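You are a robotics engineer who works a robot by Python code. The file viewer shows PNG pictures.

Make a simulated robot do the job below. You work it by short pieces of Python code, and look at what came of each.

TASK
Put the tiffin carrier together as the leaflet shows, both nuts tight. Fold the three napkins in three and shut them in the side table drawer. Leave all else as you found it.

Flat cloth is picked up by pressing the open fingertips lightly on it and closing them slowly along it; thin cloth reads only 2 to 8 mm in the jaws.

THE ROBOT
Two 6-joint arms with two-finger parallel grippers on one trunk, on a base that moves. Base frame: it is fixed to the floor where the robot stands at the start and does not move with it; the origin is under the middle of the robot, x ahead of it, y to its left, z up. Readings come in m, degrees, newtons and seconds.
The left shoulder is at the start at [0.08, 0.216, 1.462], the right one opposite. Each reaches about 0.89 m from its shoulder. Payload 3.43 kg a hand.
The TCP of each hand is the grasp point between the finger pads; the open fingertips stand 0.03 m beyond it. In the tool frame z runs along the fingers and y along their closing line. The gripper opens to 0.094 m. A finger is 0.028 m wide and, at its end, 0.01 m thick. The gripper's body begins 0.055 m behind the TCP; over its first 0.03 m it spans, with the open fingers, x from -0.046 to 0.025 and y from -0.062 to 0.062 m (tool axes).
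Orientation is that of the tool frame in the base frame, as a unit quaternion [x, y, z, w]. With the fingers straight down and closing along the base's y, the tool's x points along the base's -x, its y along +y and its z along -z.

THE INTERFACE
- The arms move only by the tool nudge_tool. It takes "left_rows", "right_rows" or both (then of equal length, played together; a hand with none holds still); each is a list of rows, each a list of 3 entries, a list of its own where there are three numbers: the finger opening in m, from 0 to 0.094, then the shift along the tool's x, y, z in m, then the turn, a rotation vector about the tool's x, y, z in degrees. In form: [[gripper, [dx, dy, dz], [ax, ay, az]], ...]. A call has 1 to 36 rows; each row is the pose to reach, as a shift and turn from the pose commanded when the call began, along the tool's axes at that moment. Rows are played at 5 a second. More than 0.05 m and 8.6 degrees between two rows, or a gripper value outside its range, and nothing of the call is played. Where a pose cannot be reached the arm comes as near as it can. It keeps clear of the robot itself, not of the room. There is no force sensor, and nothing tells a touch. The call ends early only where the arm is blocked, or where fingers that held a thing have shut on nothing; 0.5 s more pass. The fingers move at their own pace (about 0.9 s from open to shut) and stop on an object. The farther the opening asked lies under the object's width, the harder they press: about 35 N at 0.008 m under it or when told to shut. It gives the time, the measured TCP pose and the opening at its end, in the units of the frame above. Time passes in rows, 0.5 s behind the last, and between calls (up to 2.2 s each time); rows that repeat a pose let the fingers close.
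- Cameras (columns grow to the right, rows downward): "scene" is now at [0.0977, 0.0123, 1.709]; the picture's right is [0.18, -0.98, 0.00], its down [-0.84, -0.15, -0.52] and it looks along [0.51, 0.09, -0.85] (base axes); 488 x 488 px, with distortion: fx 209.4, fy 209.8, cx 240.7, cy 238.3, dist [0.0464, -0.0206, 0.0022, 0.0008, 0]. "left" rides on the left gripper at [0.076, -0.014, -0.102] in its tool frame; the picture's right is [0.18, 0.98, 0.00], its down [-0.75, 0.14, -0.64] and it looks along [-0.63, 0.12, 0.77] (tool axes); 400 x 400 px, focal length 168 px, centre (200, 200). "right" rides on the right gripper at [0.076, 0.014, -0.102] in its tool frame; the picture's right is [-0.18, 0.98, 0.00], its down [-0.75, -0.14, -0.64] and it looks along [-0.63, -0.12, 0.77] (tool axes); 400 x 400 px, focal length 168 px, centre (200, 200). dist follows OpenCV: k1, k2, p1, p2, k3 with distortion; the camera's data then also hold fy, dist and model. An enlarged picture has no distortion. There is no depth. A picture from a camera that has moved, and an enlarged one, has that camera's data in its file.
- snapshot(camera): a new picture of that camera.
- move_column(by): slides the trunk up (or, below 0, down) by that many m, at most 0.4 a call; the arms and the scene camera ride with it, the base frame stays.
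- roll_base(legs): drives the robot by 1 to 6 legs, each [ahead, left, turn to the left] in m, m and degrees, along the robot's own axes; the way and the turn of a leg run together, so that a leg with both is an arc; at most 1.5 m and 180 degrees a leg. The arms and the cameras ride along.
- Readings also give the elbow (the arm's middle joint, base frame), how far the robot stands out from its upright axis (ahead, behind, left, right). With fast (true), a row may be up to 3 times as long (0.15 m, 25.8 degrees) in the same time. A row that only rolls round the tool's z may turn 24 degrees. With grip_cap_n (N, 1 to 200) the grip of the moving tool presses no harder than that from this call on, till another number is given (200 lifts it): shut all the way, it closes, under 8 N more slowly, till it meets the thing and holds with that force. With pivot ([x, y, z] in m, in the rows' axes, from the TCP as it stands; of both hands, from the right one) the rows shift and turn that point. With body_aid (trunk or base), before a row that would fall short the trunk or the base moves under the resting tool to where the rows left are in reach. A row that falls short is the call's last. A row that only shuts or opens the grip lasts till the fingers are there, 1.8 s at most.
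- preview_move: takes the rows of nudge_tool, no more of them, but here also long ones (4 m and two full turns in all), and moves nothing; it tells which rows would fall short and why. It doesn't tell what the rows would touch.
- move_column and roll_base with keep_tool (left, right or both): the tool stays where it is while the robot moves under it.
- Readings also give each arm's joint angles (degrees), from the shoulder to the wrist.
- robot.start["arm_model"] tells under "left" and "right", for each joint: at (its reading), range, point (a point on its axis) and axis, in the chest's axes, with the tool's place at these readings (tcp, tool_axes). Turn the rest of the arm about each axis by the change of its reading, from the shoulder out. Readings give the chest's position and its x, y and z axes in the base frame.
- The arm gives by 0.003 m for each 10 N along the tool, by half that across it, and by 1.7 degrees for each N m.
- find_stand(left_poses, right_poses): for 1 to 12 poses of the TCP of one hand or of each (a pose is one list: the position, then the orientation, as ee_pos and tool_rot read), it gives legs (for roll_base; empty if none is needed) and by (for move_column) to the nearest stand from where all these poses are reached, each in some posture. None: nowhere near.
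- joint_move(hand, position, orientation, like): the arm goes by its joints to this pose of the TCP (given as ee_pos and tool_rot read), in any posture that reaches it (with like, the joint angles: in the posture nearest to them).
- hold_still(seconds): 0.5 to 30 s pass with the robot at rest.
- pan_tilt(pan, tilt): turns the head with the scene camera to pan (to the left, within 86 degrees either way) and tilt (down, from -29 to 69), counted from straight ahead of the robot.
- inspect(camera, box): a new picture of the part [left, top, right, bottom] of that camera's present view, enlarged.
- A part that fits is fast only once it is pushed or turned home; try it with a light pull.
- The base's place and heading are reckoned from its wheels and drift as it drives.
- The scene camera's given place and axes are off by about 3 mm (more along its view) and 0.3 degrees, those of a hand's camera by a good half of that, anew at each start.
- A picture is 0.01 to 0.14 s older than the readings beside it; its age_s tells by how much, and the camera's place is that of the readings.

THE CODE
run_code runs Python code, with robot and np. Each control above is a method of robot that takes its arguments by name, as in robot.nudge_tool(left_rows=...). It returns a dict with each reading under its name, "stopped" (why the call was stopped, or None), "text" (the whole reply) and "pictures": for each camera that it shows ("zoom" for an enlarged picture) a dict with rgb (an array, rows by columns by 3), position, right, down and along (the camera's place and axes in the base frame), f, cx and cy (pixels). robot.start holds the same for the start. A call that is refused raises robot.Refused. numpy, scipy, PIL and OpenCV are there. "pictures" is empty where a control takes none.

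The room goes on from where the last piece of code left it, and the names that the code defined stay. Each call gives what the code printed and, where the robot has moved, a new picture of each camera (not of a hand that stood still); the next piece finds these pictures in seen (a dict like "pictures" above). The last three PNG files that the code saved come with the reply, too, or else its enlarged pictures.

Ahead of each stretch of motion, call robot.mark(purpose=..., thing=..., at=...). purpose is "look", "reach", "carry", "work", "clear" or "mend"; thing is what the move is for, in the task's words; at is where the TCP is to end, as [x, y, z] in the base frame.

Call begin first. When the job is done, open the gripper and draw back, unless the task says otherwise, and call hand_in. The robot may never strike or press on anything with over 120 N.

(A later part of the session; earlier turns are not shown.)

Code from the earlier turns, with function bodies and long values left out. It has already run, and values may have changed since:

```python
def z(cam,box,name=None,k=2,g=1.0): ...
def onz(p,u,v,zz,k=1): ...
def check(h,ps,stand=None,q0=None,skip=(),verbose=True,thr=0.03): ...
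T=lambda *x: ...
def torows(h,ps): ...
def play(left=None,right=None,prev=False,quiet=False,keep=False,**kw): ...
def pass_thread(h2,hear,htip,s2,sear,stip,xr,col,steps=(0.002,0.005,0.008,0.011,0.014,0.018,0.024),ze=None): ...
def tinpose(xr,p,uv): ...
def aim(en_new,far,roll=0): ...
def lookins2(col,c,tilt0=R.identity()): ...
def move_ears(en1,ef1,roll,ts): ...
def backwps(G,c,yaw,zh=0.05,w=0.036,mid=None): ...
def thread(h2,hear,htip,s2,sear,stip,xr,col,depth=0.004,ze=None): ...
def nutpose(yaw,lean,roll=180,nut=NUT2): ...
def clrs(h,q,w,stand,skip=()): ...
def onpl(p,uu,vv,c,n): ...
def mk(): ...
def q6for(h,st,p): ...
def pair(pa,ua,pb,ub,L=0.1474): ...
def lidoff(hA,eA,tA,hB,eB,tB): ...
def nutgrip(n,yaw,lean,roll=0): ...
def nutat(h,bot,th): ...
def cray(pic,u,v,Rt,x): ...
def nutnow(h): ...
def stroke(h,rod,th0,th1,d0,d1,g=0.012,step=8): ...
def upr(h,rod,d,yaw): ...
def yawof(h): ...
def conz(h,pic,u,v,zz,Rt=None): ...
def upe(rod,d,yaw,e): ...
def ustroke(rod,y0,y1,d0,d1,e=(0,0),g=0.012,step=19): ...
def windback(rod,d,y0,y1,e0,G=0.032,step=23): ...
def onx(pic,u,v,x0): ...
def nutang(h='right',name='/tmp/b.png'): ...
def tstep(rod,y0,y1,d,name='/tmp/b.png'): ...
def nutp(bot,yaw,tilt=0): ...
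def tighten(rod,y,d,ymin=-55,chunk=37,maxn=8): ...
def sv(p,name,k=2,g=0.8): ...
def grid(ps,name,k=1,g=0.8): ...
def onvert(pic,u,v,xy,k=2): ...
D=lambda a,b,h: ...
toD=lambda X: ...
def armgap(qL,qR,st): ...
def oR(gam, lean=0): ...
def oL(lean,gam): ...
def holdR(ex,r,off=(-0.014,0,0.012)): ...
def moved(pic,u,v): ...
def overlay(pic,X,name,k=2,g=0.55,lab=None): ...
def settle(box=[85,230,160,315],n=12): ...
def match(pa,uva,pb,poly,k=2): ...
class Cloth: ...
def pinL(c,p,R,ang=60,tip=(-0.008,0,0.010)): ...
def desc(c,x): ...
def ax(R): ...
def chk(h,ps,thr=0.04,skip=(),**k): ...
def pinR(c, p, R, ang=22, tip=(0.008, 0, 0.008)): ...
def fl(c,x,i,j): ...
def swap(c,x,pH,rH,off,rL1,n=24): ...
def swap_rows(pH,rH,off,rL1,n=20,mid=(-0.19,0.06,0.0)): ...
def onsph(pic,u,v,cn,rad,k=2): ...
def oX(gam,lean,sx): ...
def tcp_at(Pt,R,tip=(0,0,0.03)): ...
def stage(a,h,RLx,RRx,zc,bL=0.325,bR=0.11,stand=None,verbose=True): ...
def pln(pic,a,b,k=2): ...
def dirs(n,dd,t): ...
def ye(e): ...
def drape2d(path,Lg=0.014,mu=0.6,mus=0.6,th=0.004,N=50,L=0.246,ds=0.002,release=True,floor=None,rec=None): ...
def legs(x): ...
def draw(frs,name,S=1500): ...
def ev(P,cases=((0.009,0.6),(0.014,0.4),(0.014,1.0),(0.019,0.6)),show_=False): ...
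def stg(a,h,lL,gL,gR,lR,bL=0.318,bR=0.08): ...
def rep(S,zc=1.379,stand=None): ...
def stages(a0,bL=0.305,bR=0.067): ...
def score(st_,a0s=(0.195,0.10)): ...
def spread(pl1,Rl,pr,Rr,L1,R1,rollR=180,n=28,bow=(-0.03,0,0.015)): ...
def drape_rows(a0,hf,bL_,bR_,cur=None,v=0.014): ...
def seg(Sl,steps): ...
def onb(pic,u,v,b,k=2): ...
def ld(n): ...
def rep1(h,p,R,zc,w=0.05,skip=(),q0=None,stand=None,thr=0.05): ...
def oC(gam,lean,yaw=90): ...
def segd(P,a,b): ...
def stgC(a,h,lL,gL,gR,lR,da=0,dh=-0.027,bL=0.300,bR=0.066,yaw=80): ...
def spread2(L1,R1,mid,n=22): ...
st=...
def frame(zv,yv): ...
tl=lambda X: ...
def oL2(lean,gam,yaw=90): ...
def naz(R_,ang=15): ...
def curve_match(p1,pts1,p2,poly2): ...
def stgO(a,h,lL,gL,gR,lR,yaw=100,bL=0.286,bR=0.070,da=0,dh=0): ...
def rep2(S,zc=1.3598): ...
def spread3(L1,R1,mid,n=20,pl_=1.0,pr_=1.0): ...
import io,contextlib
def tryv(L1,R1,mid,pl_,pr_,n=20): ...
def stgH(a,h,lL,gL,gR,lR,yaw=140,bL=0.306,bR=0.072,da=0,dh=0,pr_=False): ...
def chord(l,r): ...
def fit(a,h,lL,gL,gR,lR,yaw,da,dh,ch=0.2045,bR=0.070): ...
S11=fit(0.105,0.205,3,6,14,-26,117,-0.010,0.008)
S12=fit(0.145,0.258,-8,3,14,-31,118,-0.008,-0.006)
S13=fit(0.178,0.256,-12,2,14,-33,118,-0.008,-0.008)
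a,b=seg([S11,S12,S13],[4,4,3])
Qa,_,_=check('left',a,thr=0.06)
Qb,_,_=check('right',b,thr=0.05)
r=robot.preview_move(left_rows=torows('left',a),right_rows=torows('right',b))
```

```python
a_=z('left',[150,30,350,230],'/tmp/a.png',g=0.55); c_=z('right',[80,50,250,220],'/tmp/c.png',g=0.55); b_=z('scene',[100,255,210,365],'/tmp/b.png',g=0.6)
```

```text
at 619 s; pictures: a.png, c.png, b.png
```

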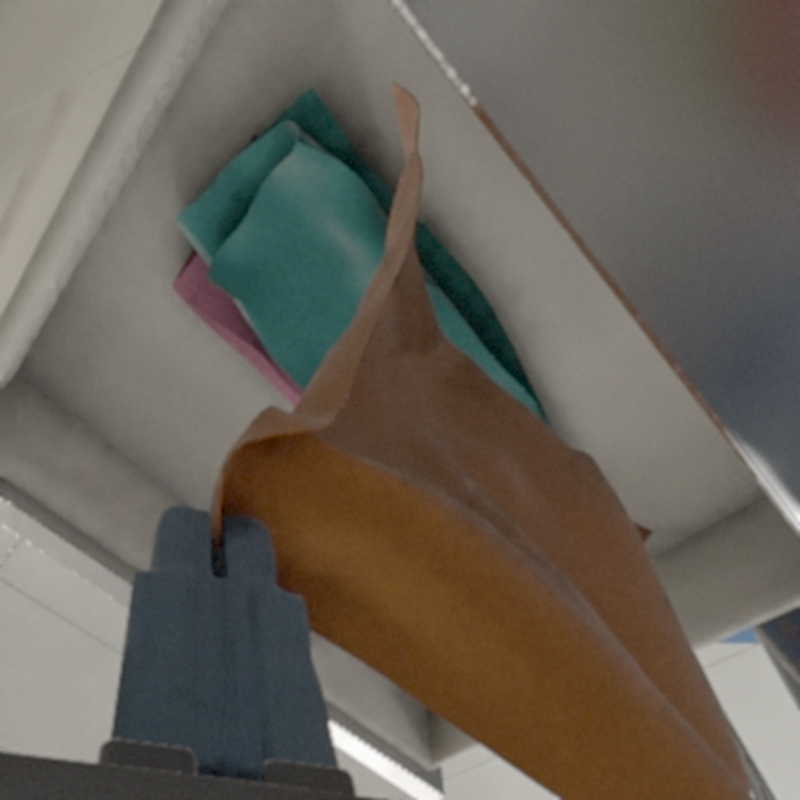

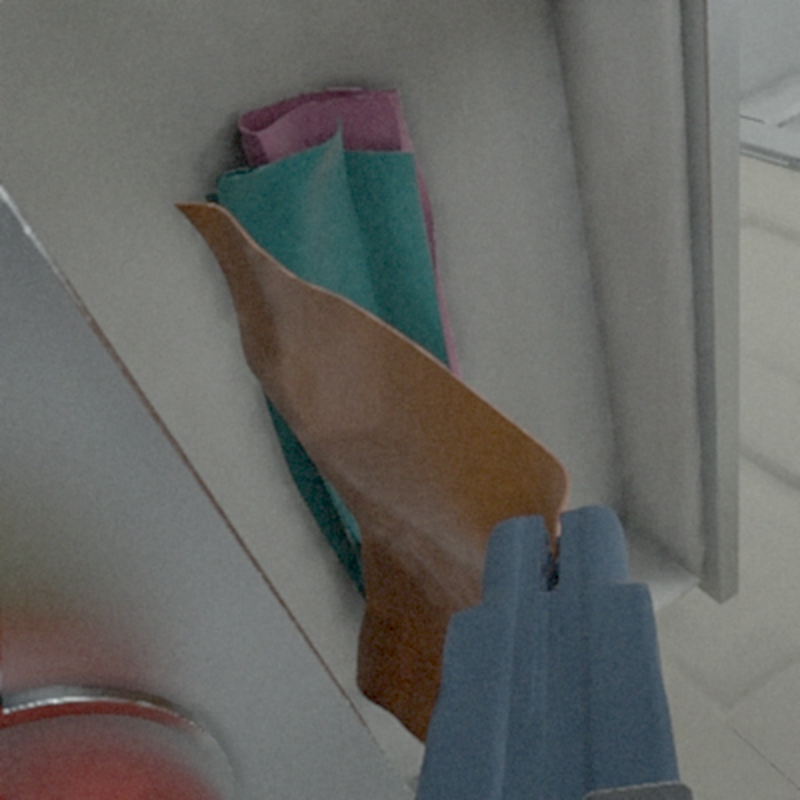

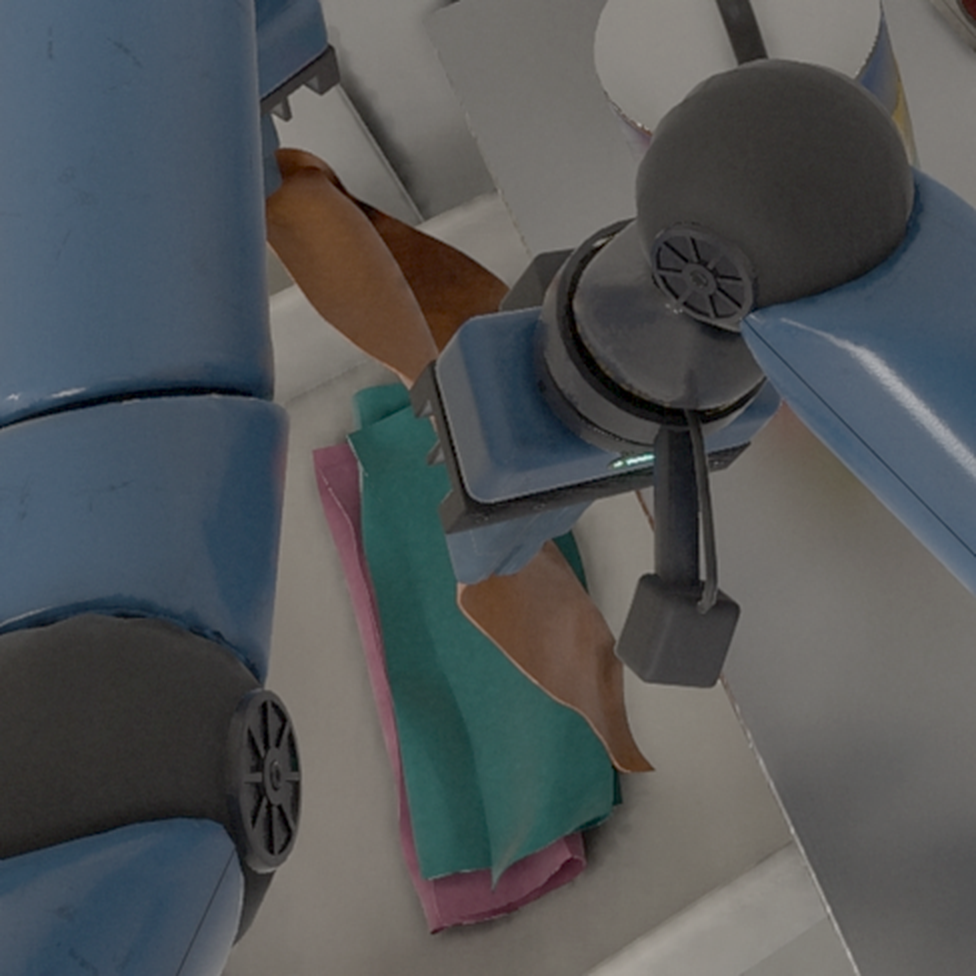

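```python
X,res=T((b_,655,770),(c_,175,205),(a_,650,532)); print('K2',toD(X).round(3),res)
P=match(a_,[(392,85)],c_,[(365,600),(358,650),(360,690),(395,715),(425,745)]); print('K1',[toD(x).round(3) for x in P])
P=match(a_,[(595,462),(545,420),(490,380),(442,338),(425,280),(420,200)],c_,[(175,205),(205,235),(235,300),(250,365),(290,430),(335,490),(362,540),(365,600),(358,650),(360,690)]); print('bottom',[toD(x).round(3) for x in P])
```

```text
K2 [0.19  0.061 0.056] [0.004580360080034018, 0.0003698017169951907, 0.00484347719514557]
(392, 85) [0.5213 0.213  0.743 ] 0.0
K1 [array([0.217, 0.29 , 0.043])]
(595, 462) [0.5166 0.0827 0.8244] 0.0
(545, 420) [0.4969 0.019  0.6685] 0.0007
(490, 380) [0.5017 0.1135 0.7791] 0.0031
(442, 338) [0.4943 0.1313 0.7549] 0.0045
(425, 280) [0.4638 0.0691 0.4765] 0.0
(420, 200) [0.5099 0.1779 0.7482] 0.0001
bottom [array([0.198, 0.161, 0.124]), array([ 0.171,  0.1  , -0.031]), array([0.187, 0.193, 0.079]), array([0.181, 0.212, 0.055]), array([ 0.144,  0.153, -0.224]), array([0.202, 0.256, 0.048])]
at 619 s; pictures: none, as the robot has not moved
```

```python
T1=fit(0.180,0.235,-12,2,14,-33,118,-0.012,-0.006)
T2=fit(0.143,0.213,-10,2,14,-29,118,-0.024,-0.005)
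T3=fit(0.127,0.175,-8,3,14,-24,116,-0.034,-0.003)
a,b=seg([T1,T2,T3],[3,4,4]); print([chord(l,r) for l,r in zip(a,b)])
Qa,_,_=check('left',a,thr=0.06);Qb,_,_=check('right',b,thr=0.05); print([armgap(x,y,st) for x,y in zip(Qa,Qb)])
r=robot.preview_move(left_rows=torows('left',a),right_rows=torows('right',b)); print(r['text'])
if 'every row is in reach' in r['text']:
    robot.mark(purpose='work',thing='orange napkin',at=T3[0][0].tolist())
    play(left=a,right=b)
    a_=z('left',[170,10,370,210],'/tmp/a.png',g=0.55); c_=z('right',[60,40,250,230],'/tmp/c.png',g=0.55); b_=z('scene',[105,275,195,365],'/tmp/b.png',g=0.6)
```

```text
bL 0.298   chord 0.221 exitL [0.137 0.277 0.233] K0 [0.146 0.28  0.249] K3 [0.198 0.068 0.264]
bL 0.294   chord 0.22 exitL [0.088 0.273 0.211] K0 [0.097 0.276 0.227] K3 [0.159 0.068 0.243]
bL 0.289   chord 0.22 exitL [0.061 0.27  0.174] K0 [0.069 0.272 0.19 ] K3 [0.14  0.068 0.206]
[0.2041, 0.2043, 0.2045, 0.2045, 0.2045, 0.2045, 0.2045, 0.2045, 0.2045, 0.2045, 0.2046]
left 11 rows, ik err 0.0 q end [ -6.  35.   0.  65.  -8. -98. 124.] min [ -14.   35.    0.   61.  -13. -107.  124.] max [ -6.  44.   0.  65.  -8. -98. 132.] step 1.0
   near: {}
right 11 rows, ik err 0.0 q end [-36.   9.   0. 104.  12. -88.  38.] min [-36.   6.   0. 104.  12. -97.  33.] max [-25.   9.   0. 118.  24. -88.  38.] step 2.0
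   near: {('hand', 'rodR'): (0.031, 2)}
[0.033, 0.037, 0.04, 0.038, 0.036, 0.034, 0.032, 0.032, 0.033, 0.034, 0.036]
every row is in reach
left 11 rows; off mm [ 0.3 -0.3 -0.1] deg [-0.08  0.06  0.18] w 0.0016
right 11 rows; off mm [ 0.2 -0.3  0.2] deg [-0.27  0.35  0.03] w 0.002
at 622 s; pictures: scene, right, left, a.png, c.png, b.png
```

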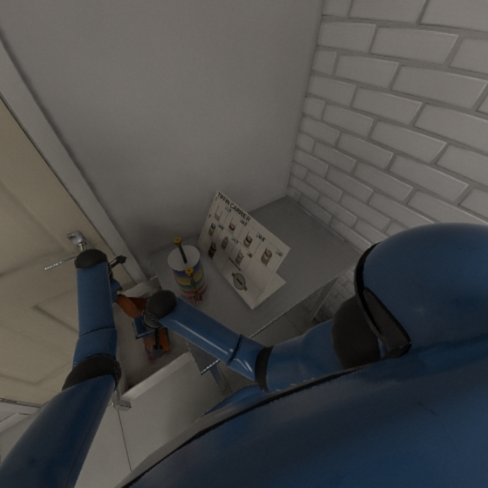

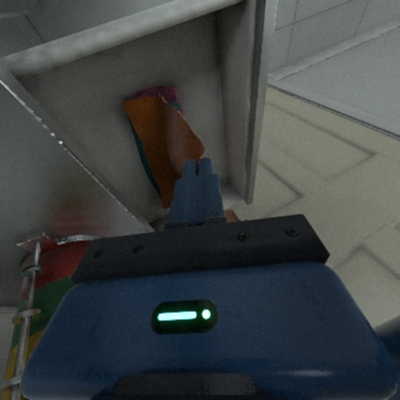

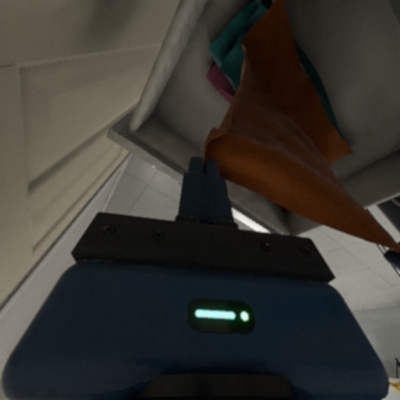

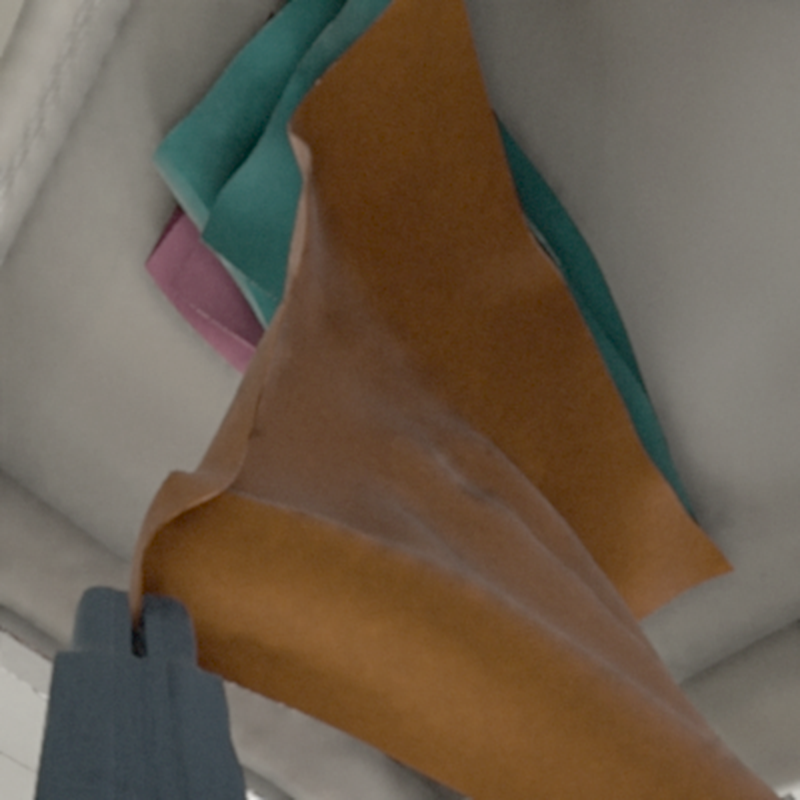

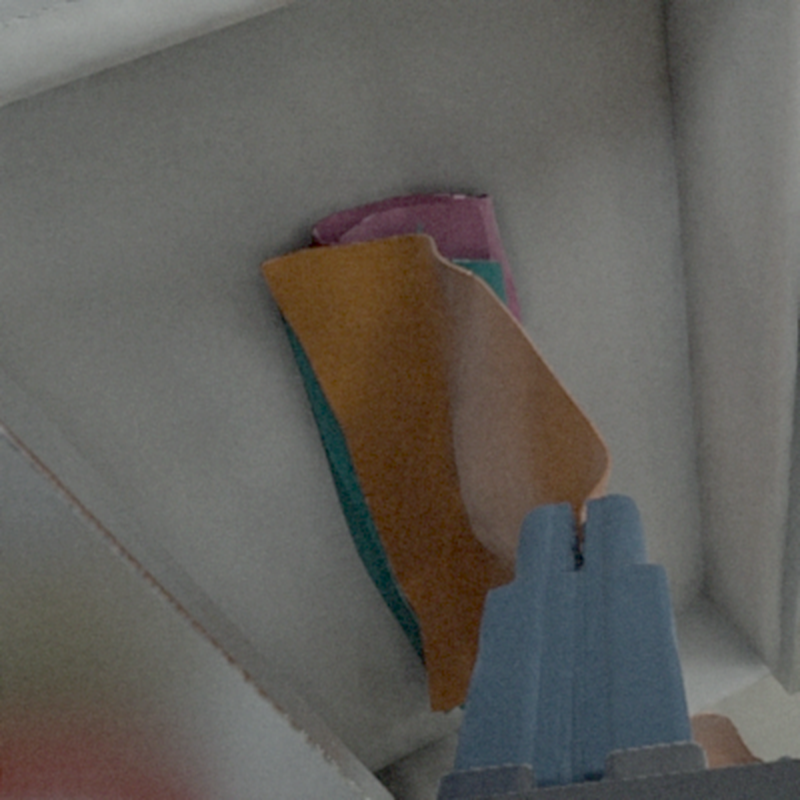

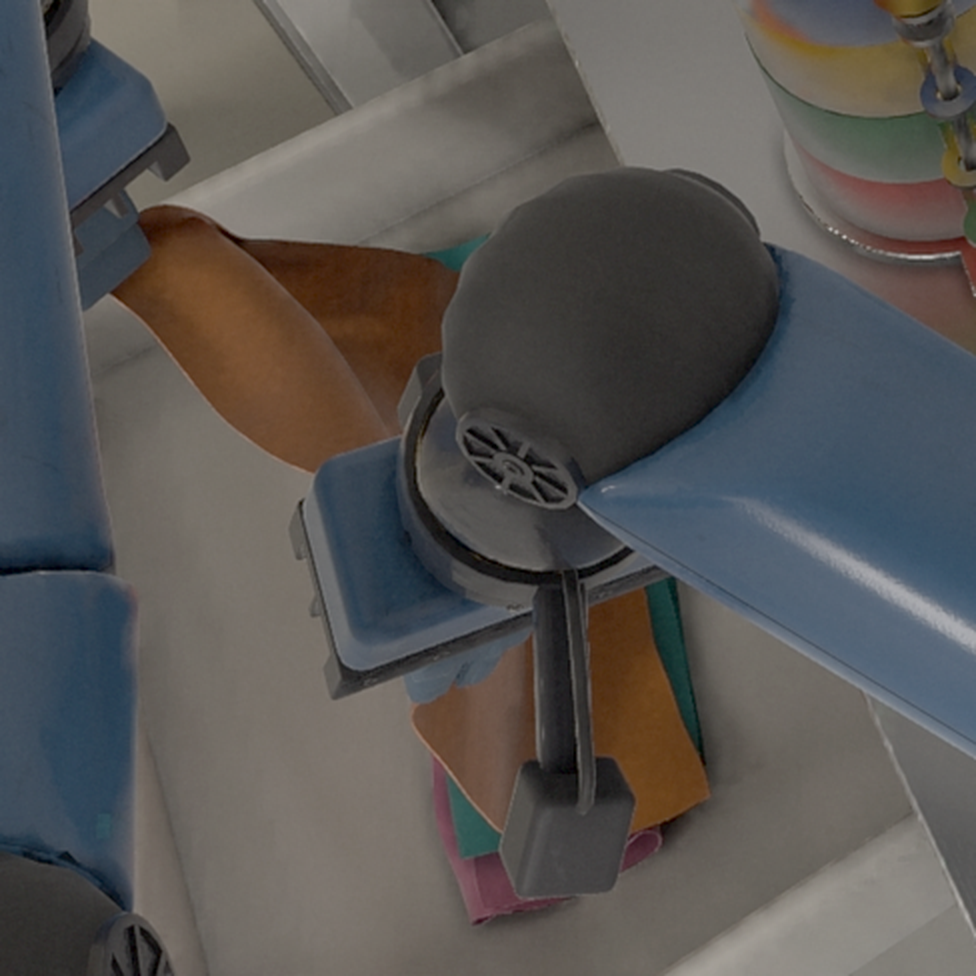

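```python
d_=z('left',[180,0,320,140],'/tmp/a.png',g=0.5)
X,res=T((b_,709,796),(c_,262,264),(a_,733,570)); print('K2',toD(X).round(3),res)
for hh in (0.02,0.03):
    print(hh,'far',[toD(onz(a_,u,v,0.7+hh,2)).round(3) for u,v in [(465,5),(392,0),(290,128)]],'near',[toD(onz(c_,u,v,0.7+hh,2)).round(3) for u,v in [(262,264),(425,235),(432,710),(345,440)]])
P=match(b_,[(455,268),(420,253),(350,247),(290,243),(240,238),(200,212),(165,206)],a_,[(290,128),(308,150),(310,190),(295,270),(275,340),(255,400),(240,470),(215,497),(160,520),(140,570)]); print('e1',[toD(x).round(3) for x in P])
```

```text
K2 [0.169 0.059 0.02 ] [0.002474064132614646, 0.00040559252383207014, 0.0020707882781907353]
0.02 far [array([0.198, 0.277, 0.02 ]), array([0.187, 0.294, 0.02 ]), array([0.154, 0.297, 0.02 ])] near [array([0.169, 0.06 , 0.02 ]), array([0.114, 0.07 , 0.02 ]), array([0.203, 0.303, 0.02 ]), array([0.172, 0.127, 0.02 ])]
0.03 far [array([0.196, 0.279, 0.03 ]), array([0.186, 0.294, 0.03 ]), array([0.154, 0.298, 0.03 ])] near [array([0.169, 0.056, 0.03 ]), array([0.116, 0.066, 0.03 ]), array([0.202, 0.291, 0.03 ]), array([0.172, 0.121, 0.03 ])]
(455, 268) [0.4603 0.2152 0.7391] 0.0032
(420, 253) [0.457  0.2133 0.7636] 0.0
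(350, 247) [0.443  0.1992 0.8069] 0.0
(290, 243) [0.4296 0.1937 0.8321] 0.0
(240, 238) [0.4194 0.1893 0.8531] 0.0
(200, 212) [0.414  0.1921 0.8729] 0.0001
(165, 206) [0.4047 0.1968 0.8775] 0.0
e1 [array([0.157, 0.299, 0.039]), array([0.153, 0.297, 0.064]), array([0.138, 0.285, 0.107]), array([0.124, 0.281, 0.132]), array([0.113, 0.277, 0.153]), array([0.108, 0.281, 0.173]), array([0.099, 0.286, 0.178])]
at 622 s; pictures: a.png
```

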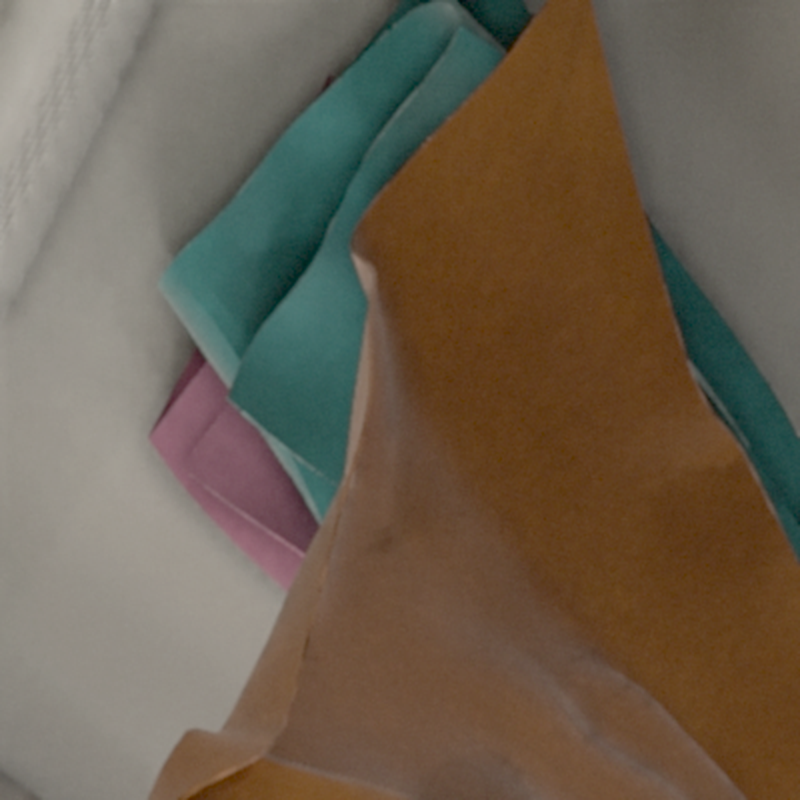

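```python
T4=fit(0.110,0.148,-3,4,13,-19,114,-0.044,-0.004)
a,b=seg([T4],[4]); print([chord(l,r) for l,r in zip(a,b)])
Qa,_,_=check('left',a,thr=0.06);Qb,_,_=check('right',b,thr=0.05); print([armgap(x,y,st) for x,y in zip(Qa,Qb)])
robot.mark(purpose='work',thing='orange napkin',at=T4[0][0].tolist())
play(left=a,right=b)
a_=z('left',[180,0,380,200],'/tmp/a.png',g=0.55); c_=z('right',[60,40,250,230],'/tmp/c.png',g=0.55); b_=z('scene',[105,275,195,365],'/tmp/b.png',g=0.6)
```

```text
bL 0.284   chord 0.22 exitL [0.033 0.266 0.143] K0 [0.04  0.268 0.16 ] K3 [0.121 0.068 0.18 ]
[0.2045, 0.2045, 0.2045, 0.2045]
left 4 rows, ik err 0.0 q end [ -1.  32.   0.  65.  -3. -94. 118.] min [ -4.  32.   0.  65.  -7. -97. 118.] max [ -1.  35.   0.  65.  -3. -94. 122.] step 2.0
   near: {('hand', 'lever'): (0.059, 1), ('hand', 'dfront'): (0.059, 3)}
right 4 rows, ik err 0.0 q end [-40.  12.   0.  97.   7. -87.  40.] min [-40.  10.   0.  97.   7. -88.  39.] max [-37.  12.   0. 102.  11. -87.  40.] step 2.0
   near: {}
[0.037, 0.039, 0.04, 0.04]
left 4 rows; off mm [-0.3 -0.2  0.2] deg [0.21 0.35 0.12] w 0.0016
right 4 rows; off mm [-0.7  0.2  0.2] deg [-0.26 -0.18 -0.22] w 0.002
at 623 s; pictures: scene, right, left, a.png, c.png, b.png
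```

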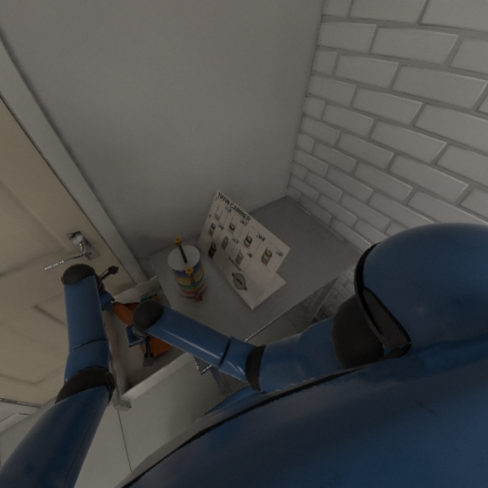

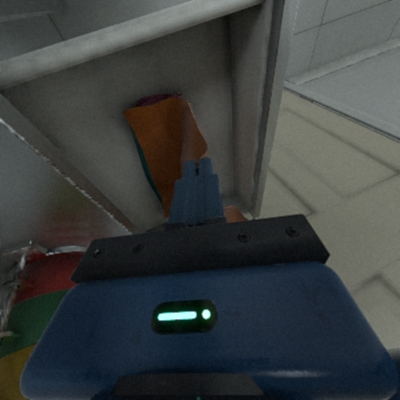

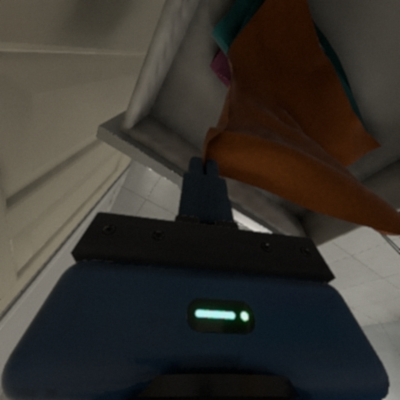

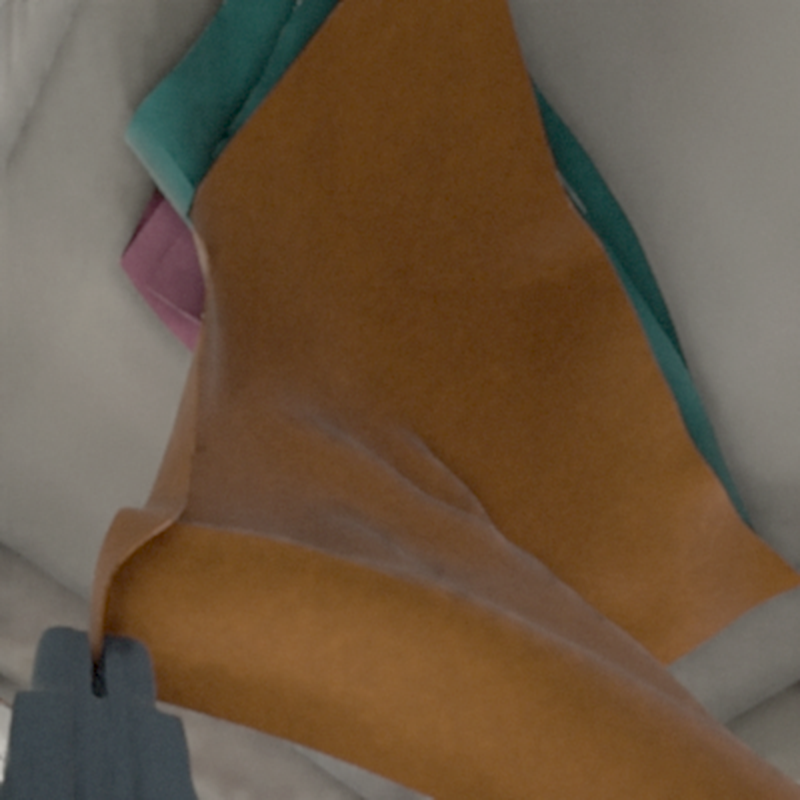

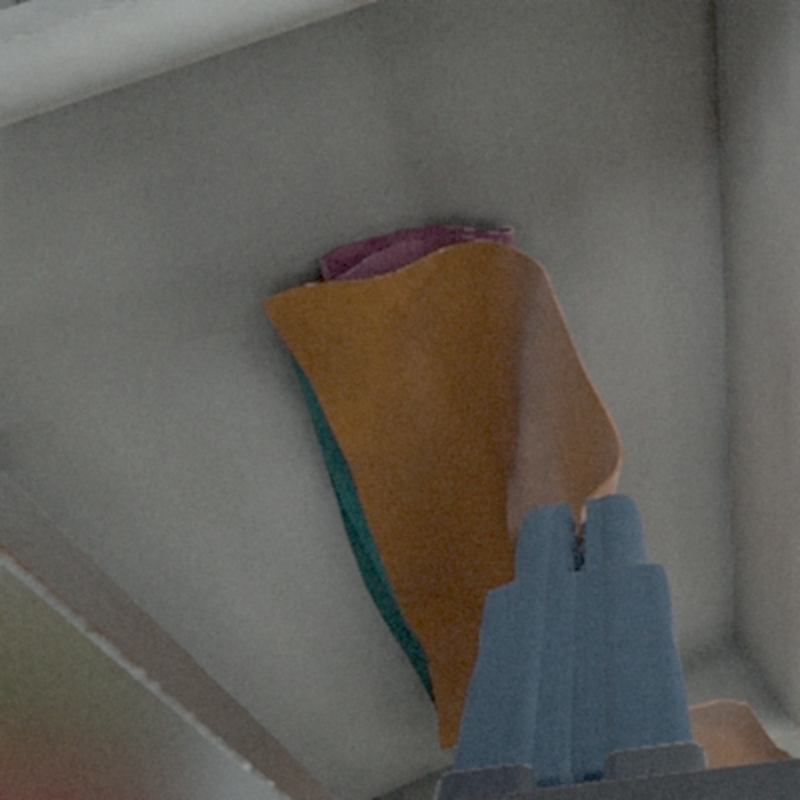

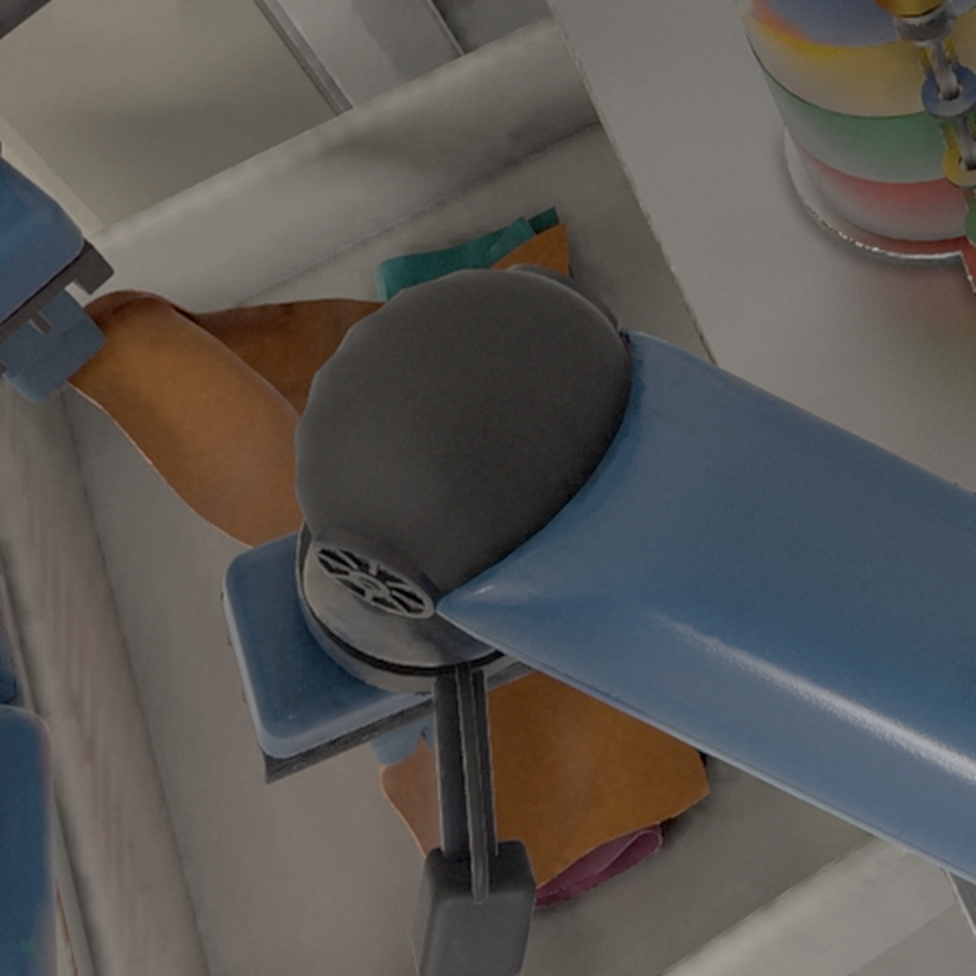

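```python
T5=fit(0.117,0.146,-6,4,13,-22,114,0.003,0.006)
T6=fit(0.152,0.120,-4,4,13,-16,110,0.022,0.006)
a,b=seg([T5,T6],[4,4]); print([chord(l,r) for l,r in zip(a,b)])
Qa,_,_=check('left',a,thr=0.06);Qb,_,_=check('right',b,thr=0.05); print([armgap(x,y,st) for x,y in zip(Qa,Qb)])
```

```text
bL 0.303   chord 0.222 exitL [0.087 0.284 0.152] K0 [0.095 0.286 0.169] K3 [0.129 0.068 0.178]
bL 0.303   chord 0.222 exitL [0.14  0.288 0.126] K0 [0.148 0.289 0.142] K3 [0.161 0.068 0.153]
[0.2032, 0.2029, 0.2033, 0.2046, 0.2043, 0.2043, 0.2043, 0.2046]
left 8 rows, ik err 0.0 q end [-12.  42.   0.  45.  -5. -84. 125.] min [-12.  33.   0.  45.  -7. -93. 120.] max [ -3.  42.   0.  63.  -4. -84. 125.] step 3.0
   near: {('hand', 'lever'): (0.059, 0)}
right 8 rows, ik err 0.0 q end [-37.   9.   0.  97.   6. -86.  36.] min [-40.   9.   0.  97.   6. -87.  36.] max [-37.  12.   0.  98.  10. -85.  40.] step 1.0
   near: {}
[0.035, 0.031, 0.027, 0.025, 0.028, 0.03, 0.028, 0.025]
at 623 s; pictures: none, as the robot has not moved
```

```python
T5=fit(0.117,0.146,-3,4,13,-24,114,0.003,0.006)
T6=fit(0.152,0.120,1,4,13,-20,110,0.022,0.006)
a,b=seg([T5,T6],[4,4]); print([chord(l,r) for l,r in zip(a,b)])
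Qa,_,_=check('left',a,thr=0.05);Qb,_,_=check('right',b,thr=0.05); print([armgap(x,y,st) for x,y in zip(Qa,Qb)])
robot.mark(purpose='work',thing='orange napkin',at=T6[0][0].tolist())
play(left=a,right=b)
a_=z('left',[120,20,340,240],'/tmp/a.png',g=0.55); c_=z('right',[100,40,290,230],'/tmp/c.png',g=0.55); b_=z('scene',[115,275,205,365],'/tmp/b.png',g=0.6)
```

```text
bL 0.302   chord 0.222 exitL [0.087 0.284 0.151] K0 [0.094 0.286 0.168] K3 [0.13  0.068 0.177]
bL 0.303   chord 0.222 exitL [0.14  0.287 0.123] K0 [0.146 0.288 0.14 ] K3 [0.163 0.068 0.152]
[0.2032, 0.203, 0.2034, 0.2045, 0.2044, 0.2043, 0.2043, 0.2046]
left 8 rows, ik err 0.0 q end [-10.  40.   0.  47.   0. -84. 123.] min [-10.  33.   0.  47.  -4. -93. 119.] max [ -2.  40.   0.  64.   0. -84. 123.] step 3.0
   near: {}
right 8 rows, ik err 0.0 q end [-35.   7.   0.  98.  10. -83.  34.] min [-40.   7.   0.  97.   8. -86.  34.] max [-35.  12.   0.  98.  12. -83.  40.] step 1.0
   near: {}
[0.038, 0.036, 0.035, 0.035, 0.038, 0.042, 0.046, 0.051]
left 8 rows; off mm [ 1.3 -0.2  0.4] deg [-0.06 -0.03 -0.17] w 0.0016
right 8 rows; off mm [ 1.2  0.3 -0.8] deg [ 0.35 -0.03  0.06] w 0.002
at 625 s; pictures: scene, right, left, a.png, c.png, b.png
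```

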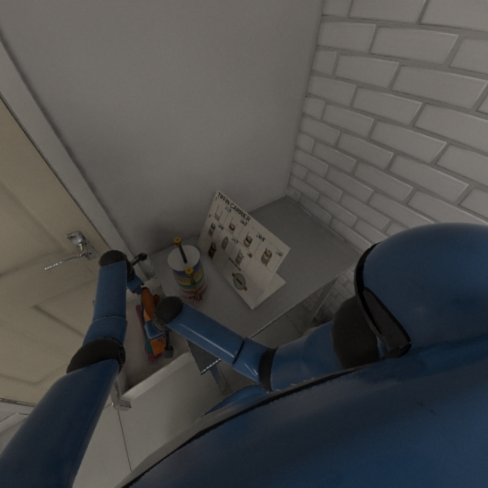

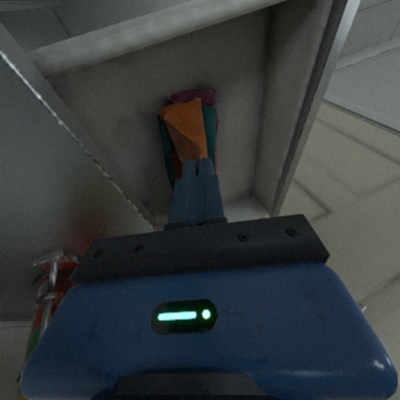

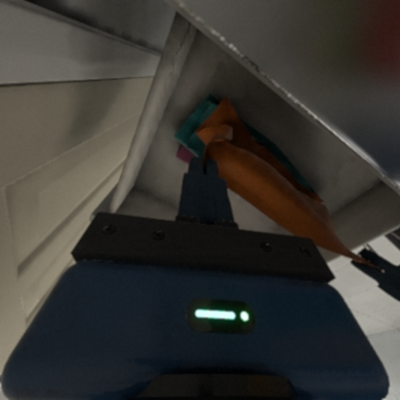

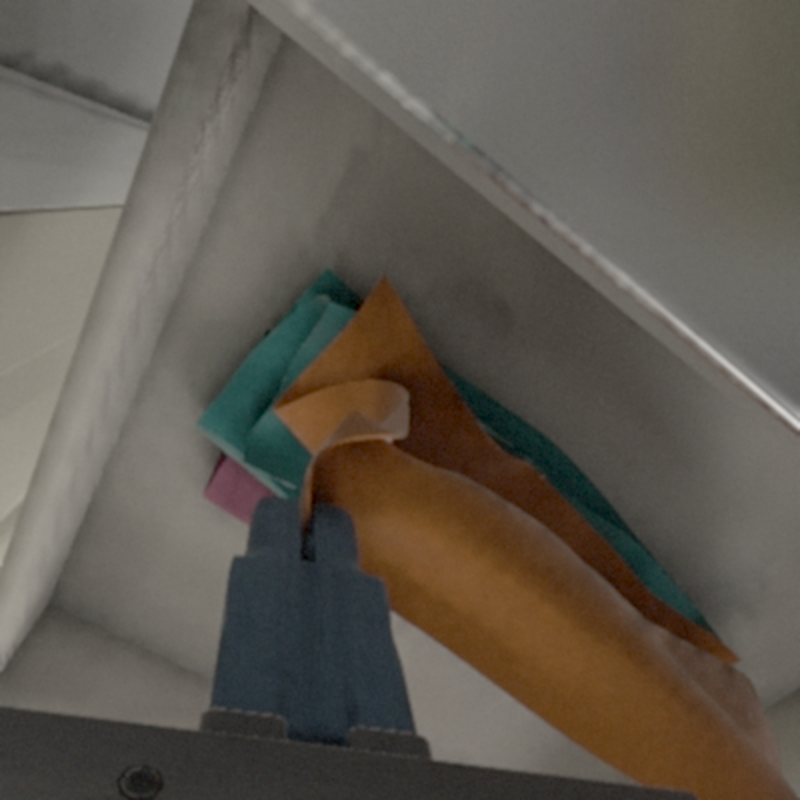

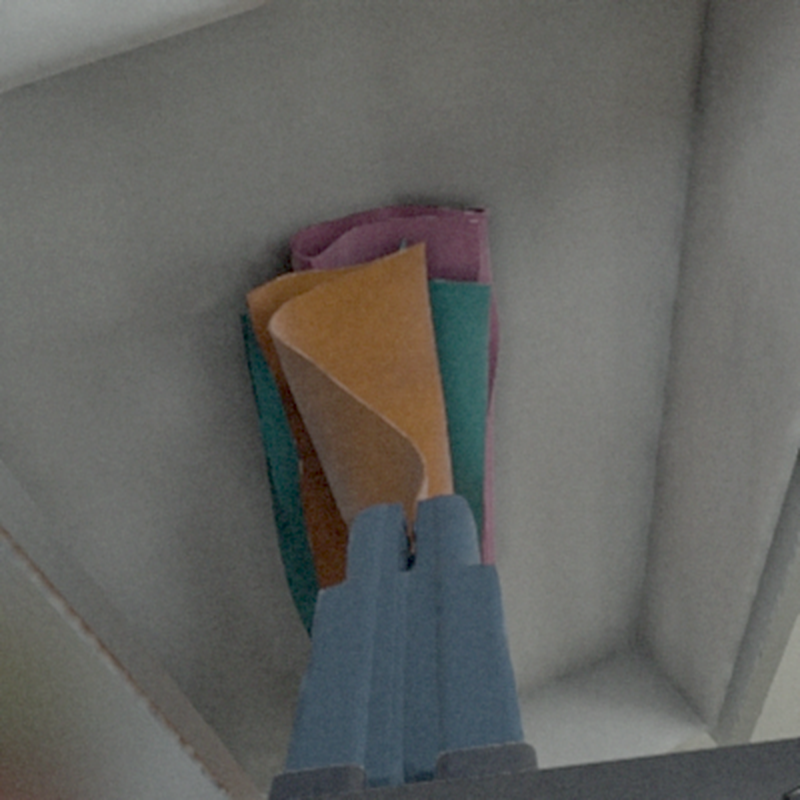

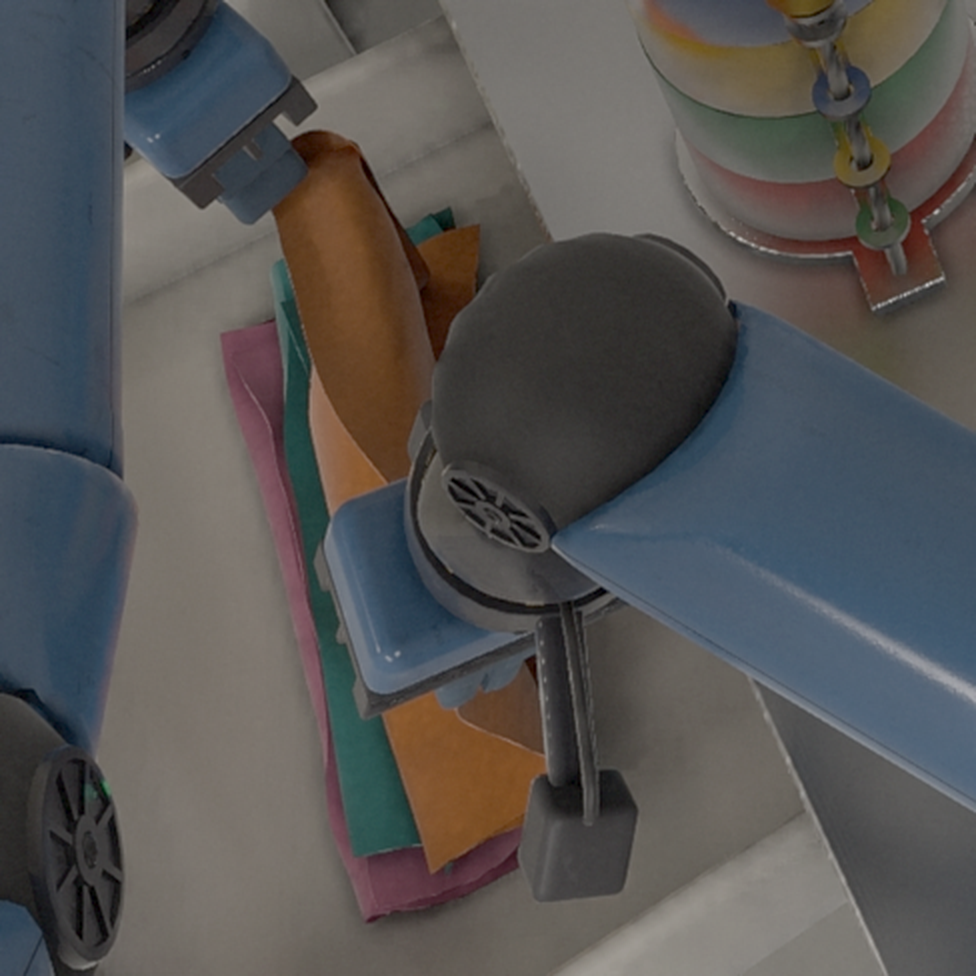

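```python
X,res=T((b_,436,874),(c_,425,242)); print('fold near',toD(X).round(3),res)
X,res=T((a_,738,660),(c_,246,296)); print('K2',toD(X).round(3),res)
X,res=T((a_,385,277),(b_,480,225)); print('K1',toD(X).round(3),res)
for hh in (0.02,0.03,0.04): print(hh,'fold far',toD(onz(a_,275,407,0.7+hh,2)).round(3),'K1',toD(onz(a_,385,277,0.7+hh,2)).round(3),'near',toD(onz(c_,425,242,0.7+hh,2)).round(3),toD(onz(c_,246,296,0.7+hh,2)).round(3),'line',[toD(onz(b_,u,v,0.7+hh,2)).round(3) for u,v in [(385,715),(330,500),(310,400)]])
```

```text
fold near [0.117 0.059 0.042] [5.510698121640674e-05, 5.510698121643743e-05]
K2 [0.167 0.063 0.024] [0.0012583608041764646, 0.0012583608041764815]
K1 [0.208 0.294 0.03 ] [0.0024296971982949054, 0.002429697198294964]
0.02 fold far [0.15  0.303 0.02 ] K1 [0.205 0.292 0.02 ] near [0.11  0.068 0.02 ] [0.168 0.065 0.02 ] line [array([0.115, 0.129, 0.02 ]), array([0.122, 0.219, 0.02 ]), array([0.127, 0.264, 0.02 ])]
0.03 fold far [0.153 0.304 0.03 ] K1 [0.206 0.293 0.03 ] near [0.114 0.064 0.03 ] [0.168 0.061 0.03 ] line [array([0.117, 0.125, 0.03 ]), array([0.124, 0.214, 0.03 ]), array([0.129, 0.258, 0.03 ])]
0.04 fold far [0.156 0.305 0.04 ] K1 [0.206 0.295 0.04 ] near [0.117 0.06  0.04 ] [0.169 0.057 0.04 ] line [array([0.119, 0.12 , 0.04 ]), array([0.125, 0.208, 0.04 ]), array([0.131, 0.251, 0.04 ])]
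at 625 s; pictures: none, as the robot has not moved
```

```python
U1=fit(0.128,0.165,-4,4,13,-23,114,0.000,0.006)
U2=fit(0.110,0.172,-5,4,13,-22,115,-0.022,0.002)
U3=fit(0.092,0.126,0,4,13,-18,112,-0.036,-0.004)
a,b=seg([U1,U2,U3],[4,2,5]); print([chord(l,r) for l,r in zip(a,b)])
Qa,_,_=check('left',a,thr=0.05);Qb,_,_=check('right',b,thr=0.05); print([armgap(x,y,st) for x,y in zip(Qa,Qb)])
r=robot.preview_move(left_rows=torows('left',a),right_rows=torows('right',b)); print(r['text'])
```

```text
bL 0.302   chord 0.222 exitL [0.095 0.283 0.17 ] K0 [0.103 0.285 0.187] K3 [0.141 0.068 0.197]
bL 0.295   chord 0.221 exitL [0.055 0.276 0.174] K0 [0.063 0.278 0.19 ] K3 [0.122 0.068 0.204]
bL 0.287   chord 0.22 exitL [0.023 0.27  0.119] K0 [0.029 0.271 0.136] K3 [0.102 0.068 0.159]
[0.2037, 0.2038, 0.2041, 0.2045, 0.2042, 0.2046, 0.2044, 0.2044, 0.2044, 0.2044, 0.2046]
left 11 rows, ik err 0.0 q end [  2.  33.   0.  60.  -0. -89. 114.] min [ -9.  33.   0.  51.  -5. -97. 114.] max [  2.  39.   0.  65.  -0. -87. 124.] step 3.0
   near: {('hand', 'dfront'): (0.032, 10)}
right 11 rows, ik err 0.0 q end [-43.  14.   0.  91.   5. -83.  42.] min [-43.   8.   0.  91.   5. -89.  35.] max [-35.  14.   0. 102.  11. -83.  42.] step 2.0
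   near: {}
[0.044, 0.038, 0.033, 0.028, 0.027, 0.026, 0.029, 0.032, 0.035, 0.038, 0.041]
every row is in reach
at 625 s; pictures: scene
```

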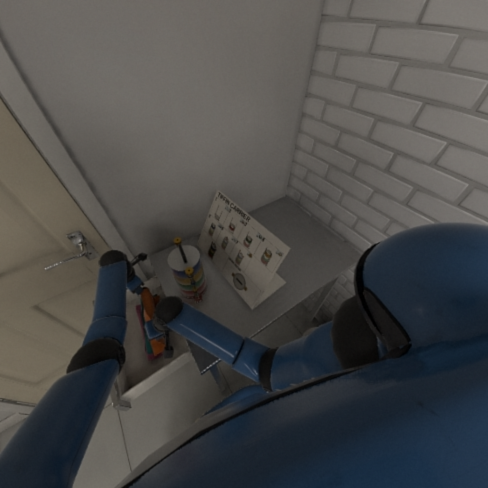

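```python
robot.mark(purpose='mend',thing='orange napkin',at=U3[0][0].tolist())
play(left=a,right=b)
a_=z('left',[180,0,400,220],'/tmp/a.png',g=0.55); c_=z('right',[60,40,250,230],'/tmp/c.png',g=0.55); b_=z('scene',[100,280,190,370],'/tmp/b.png',g=0.6)
```

```text
left 11 rows; off mm [-1.2  0.3 -0.7] deg [-0.08 -0.41  0.08] w 0.0016
right 11 rows; off mm [-0.6  0.4  0.9] deg [-0.1  -0.08 -0.28] w 0.002
at 628 s; pictures: scene, right, left, a.png, c.png, b.png
```

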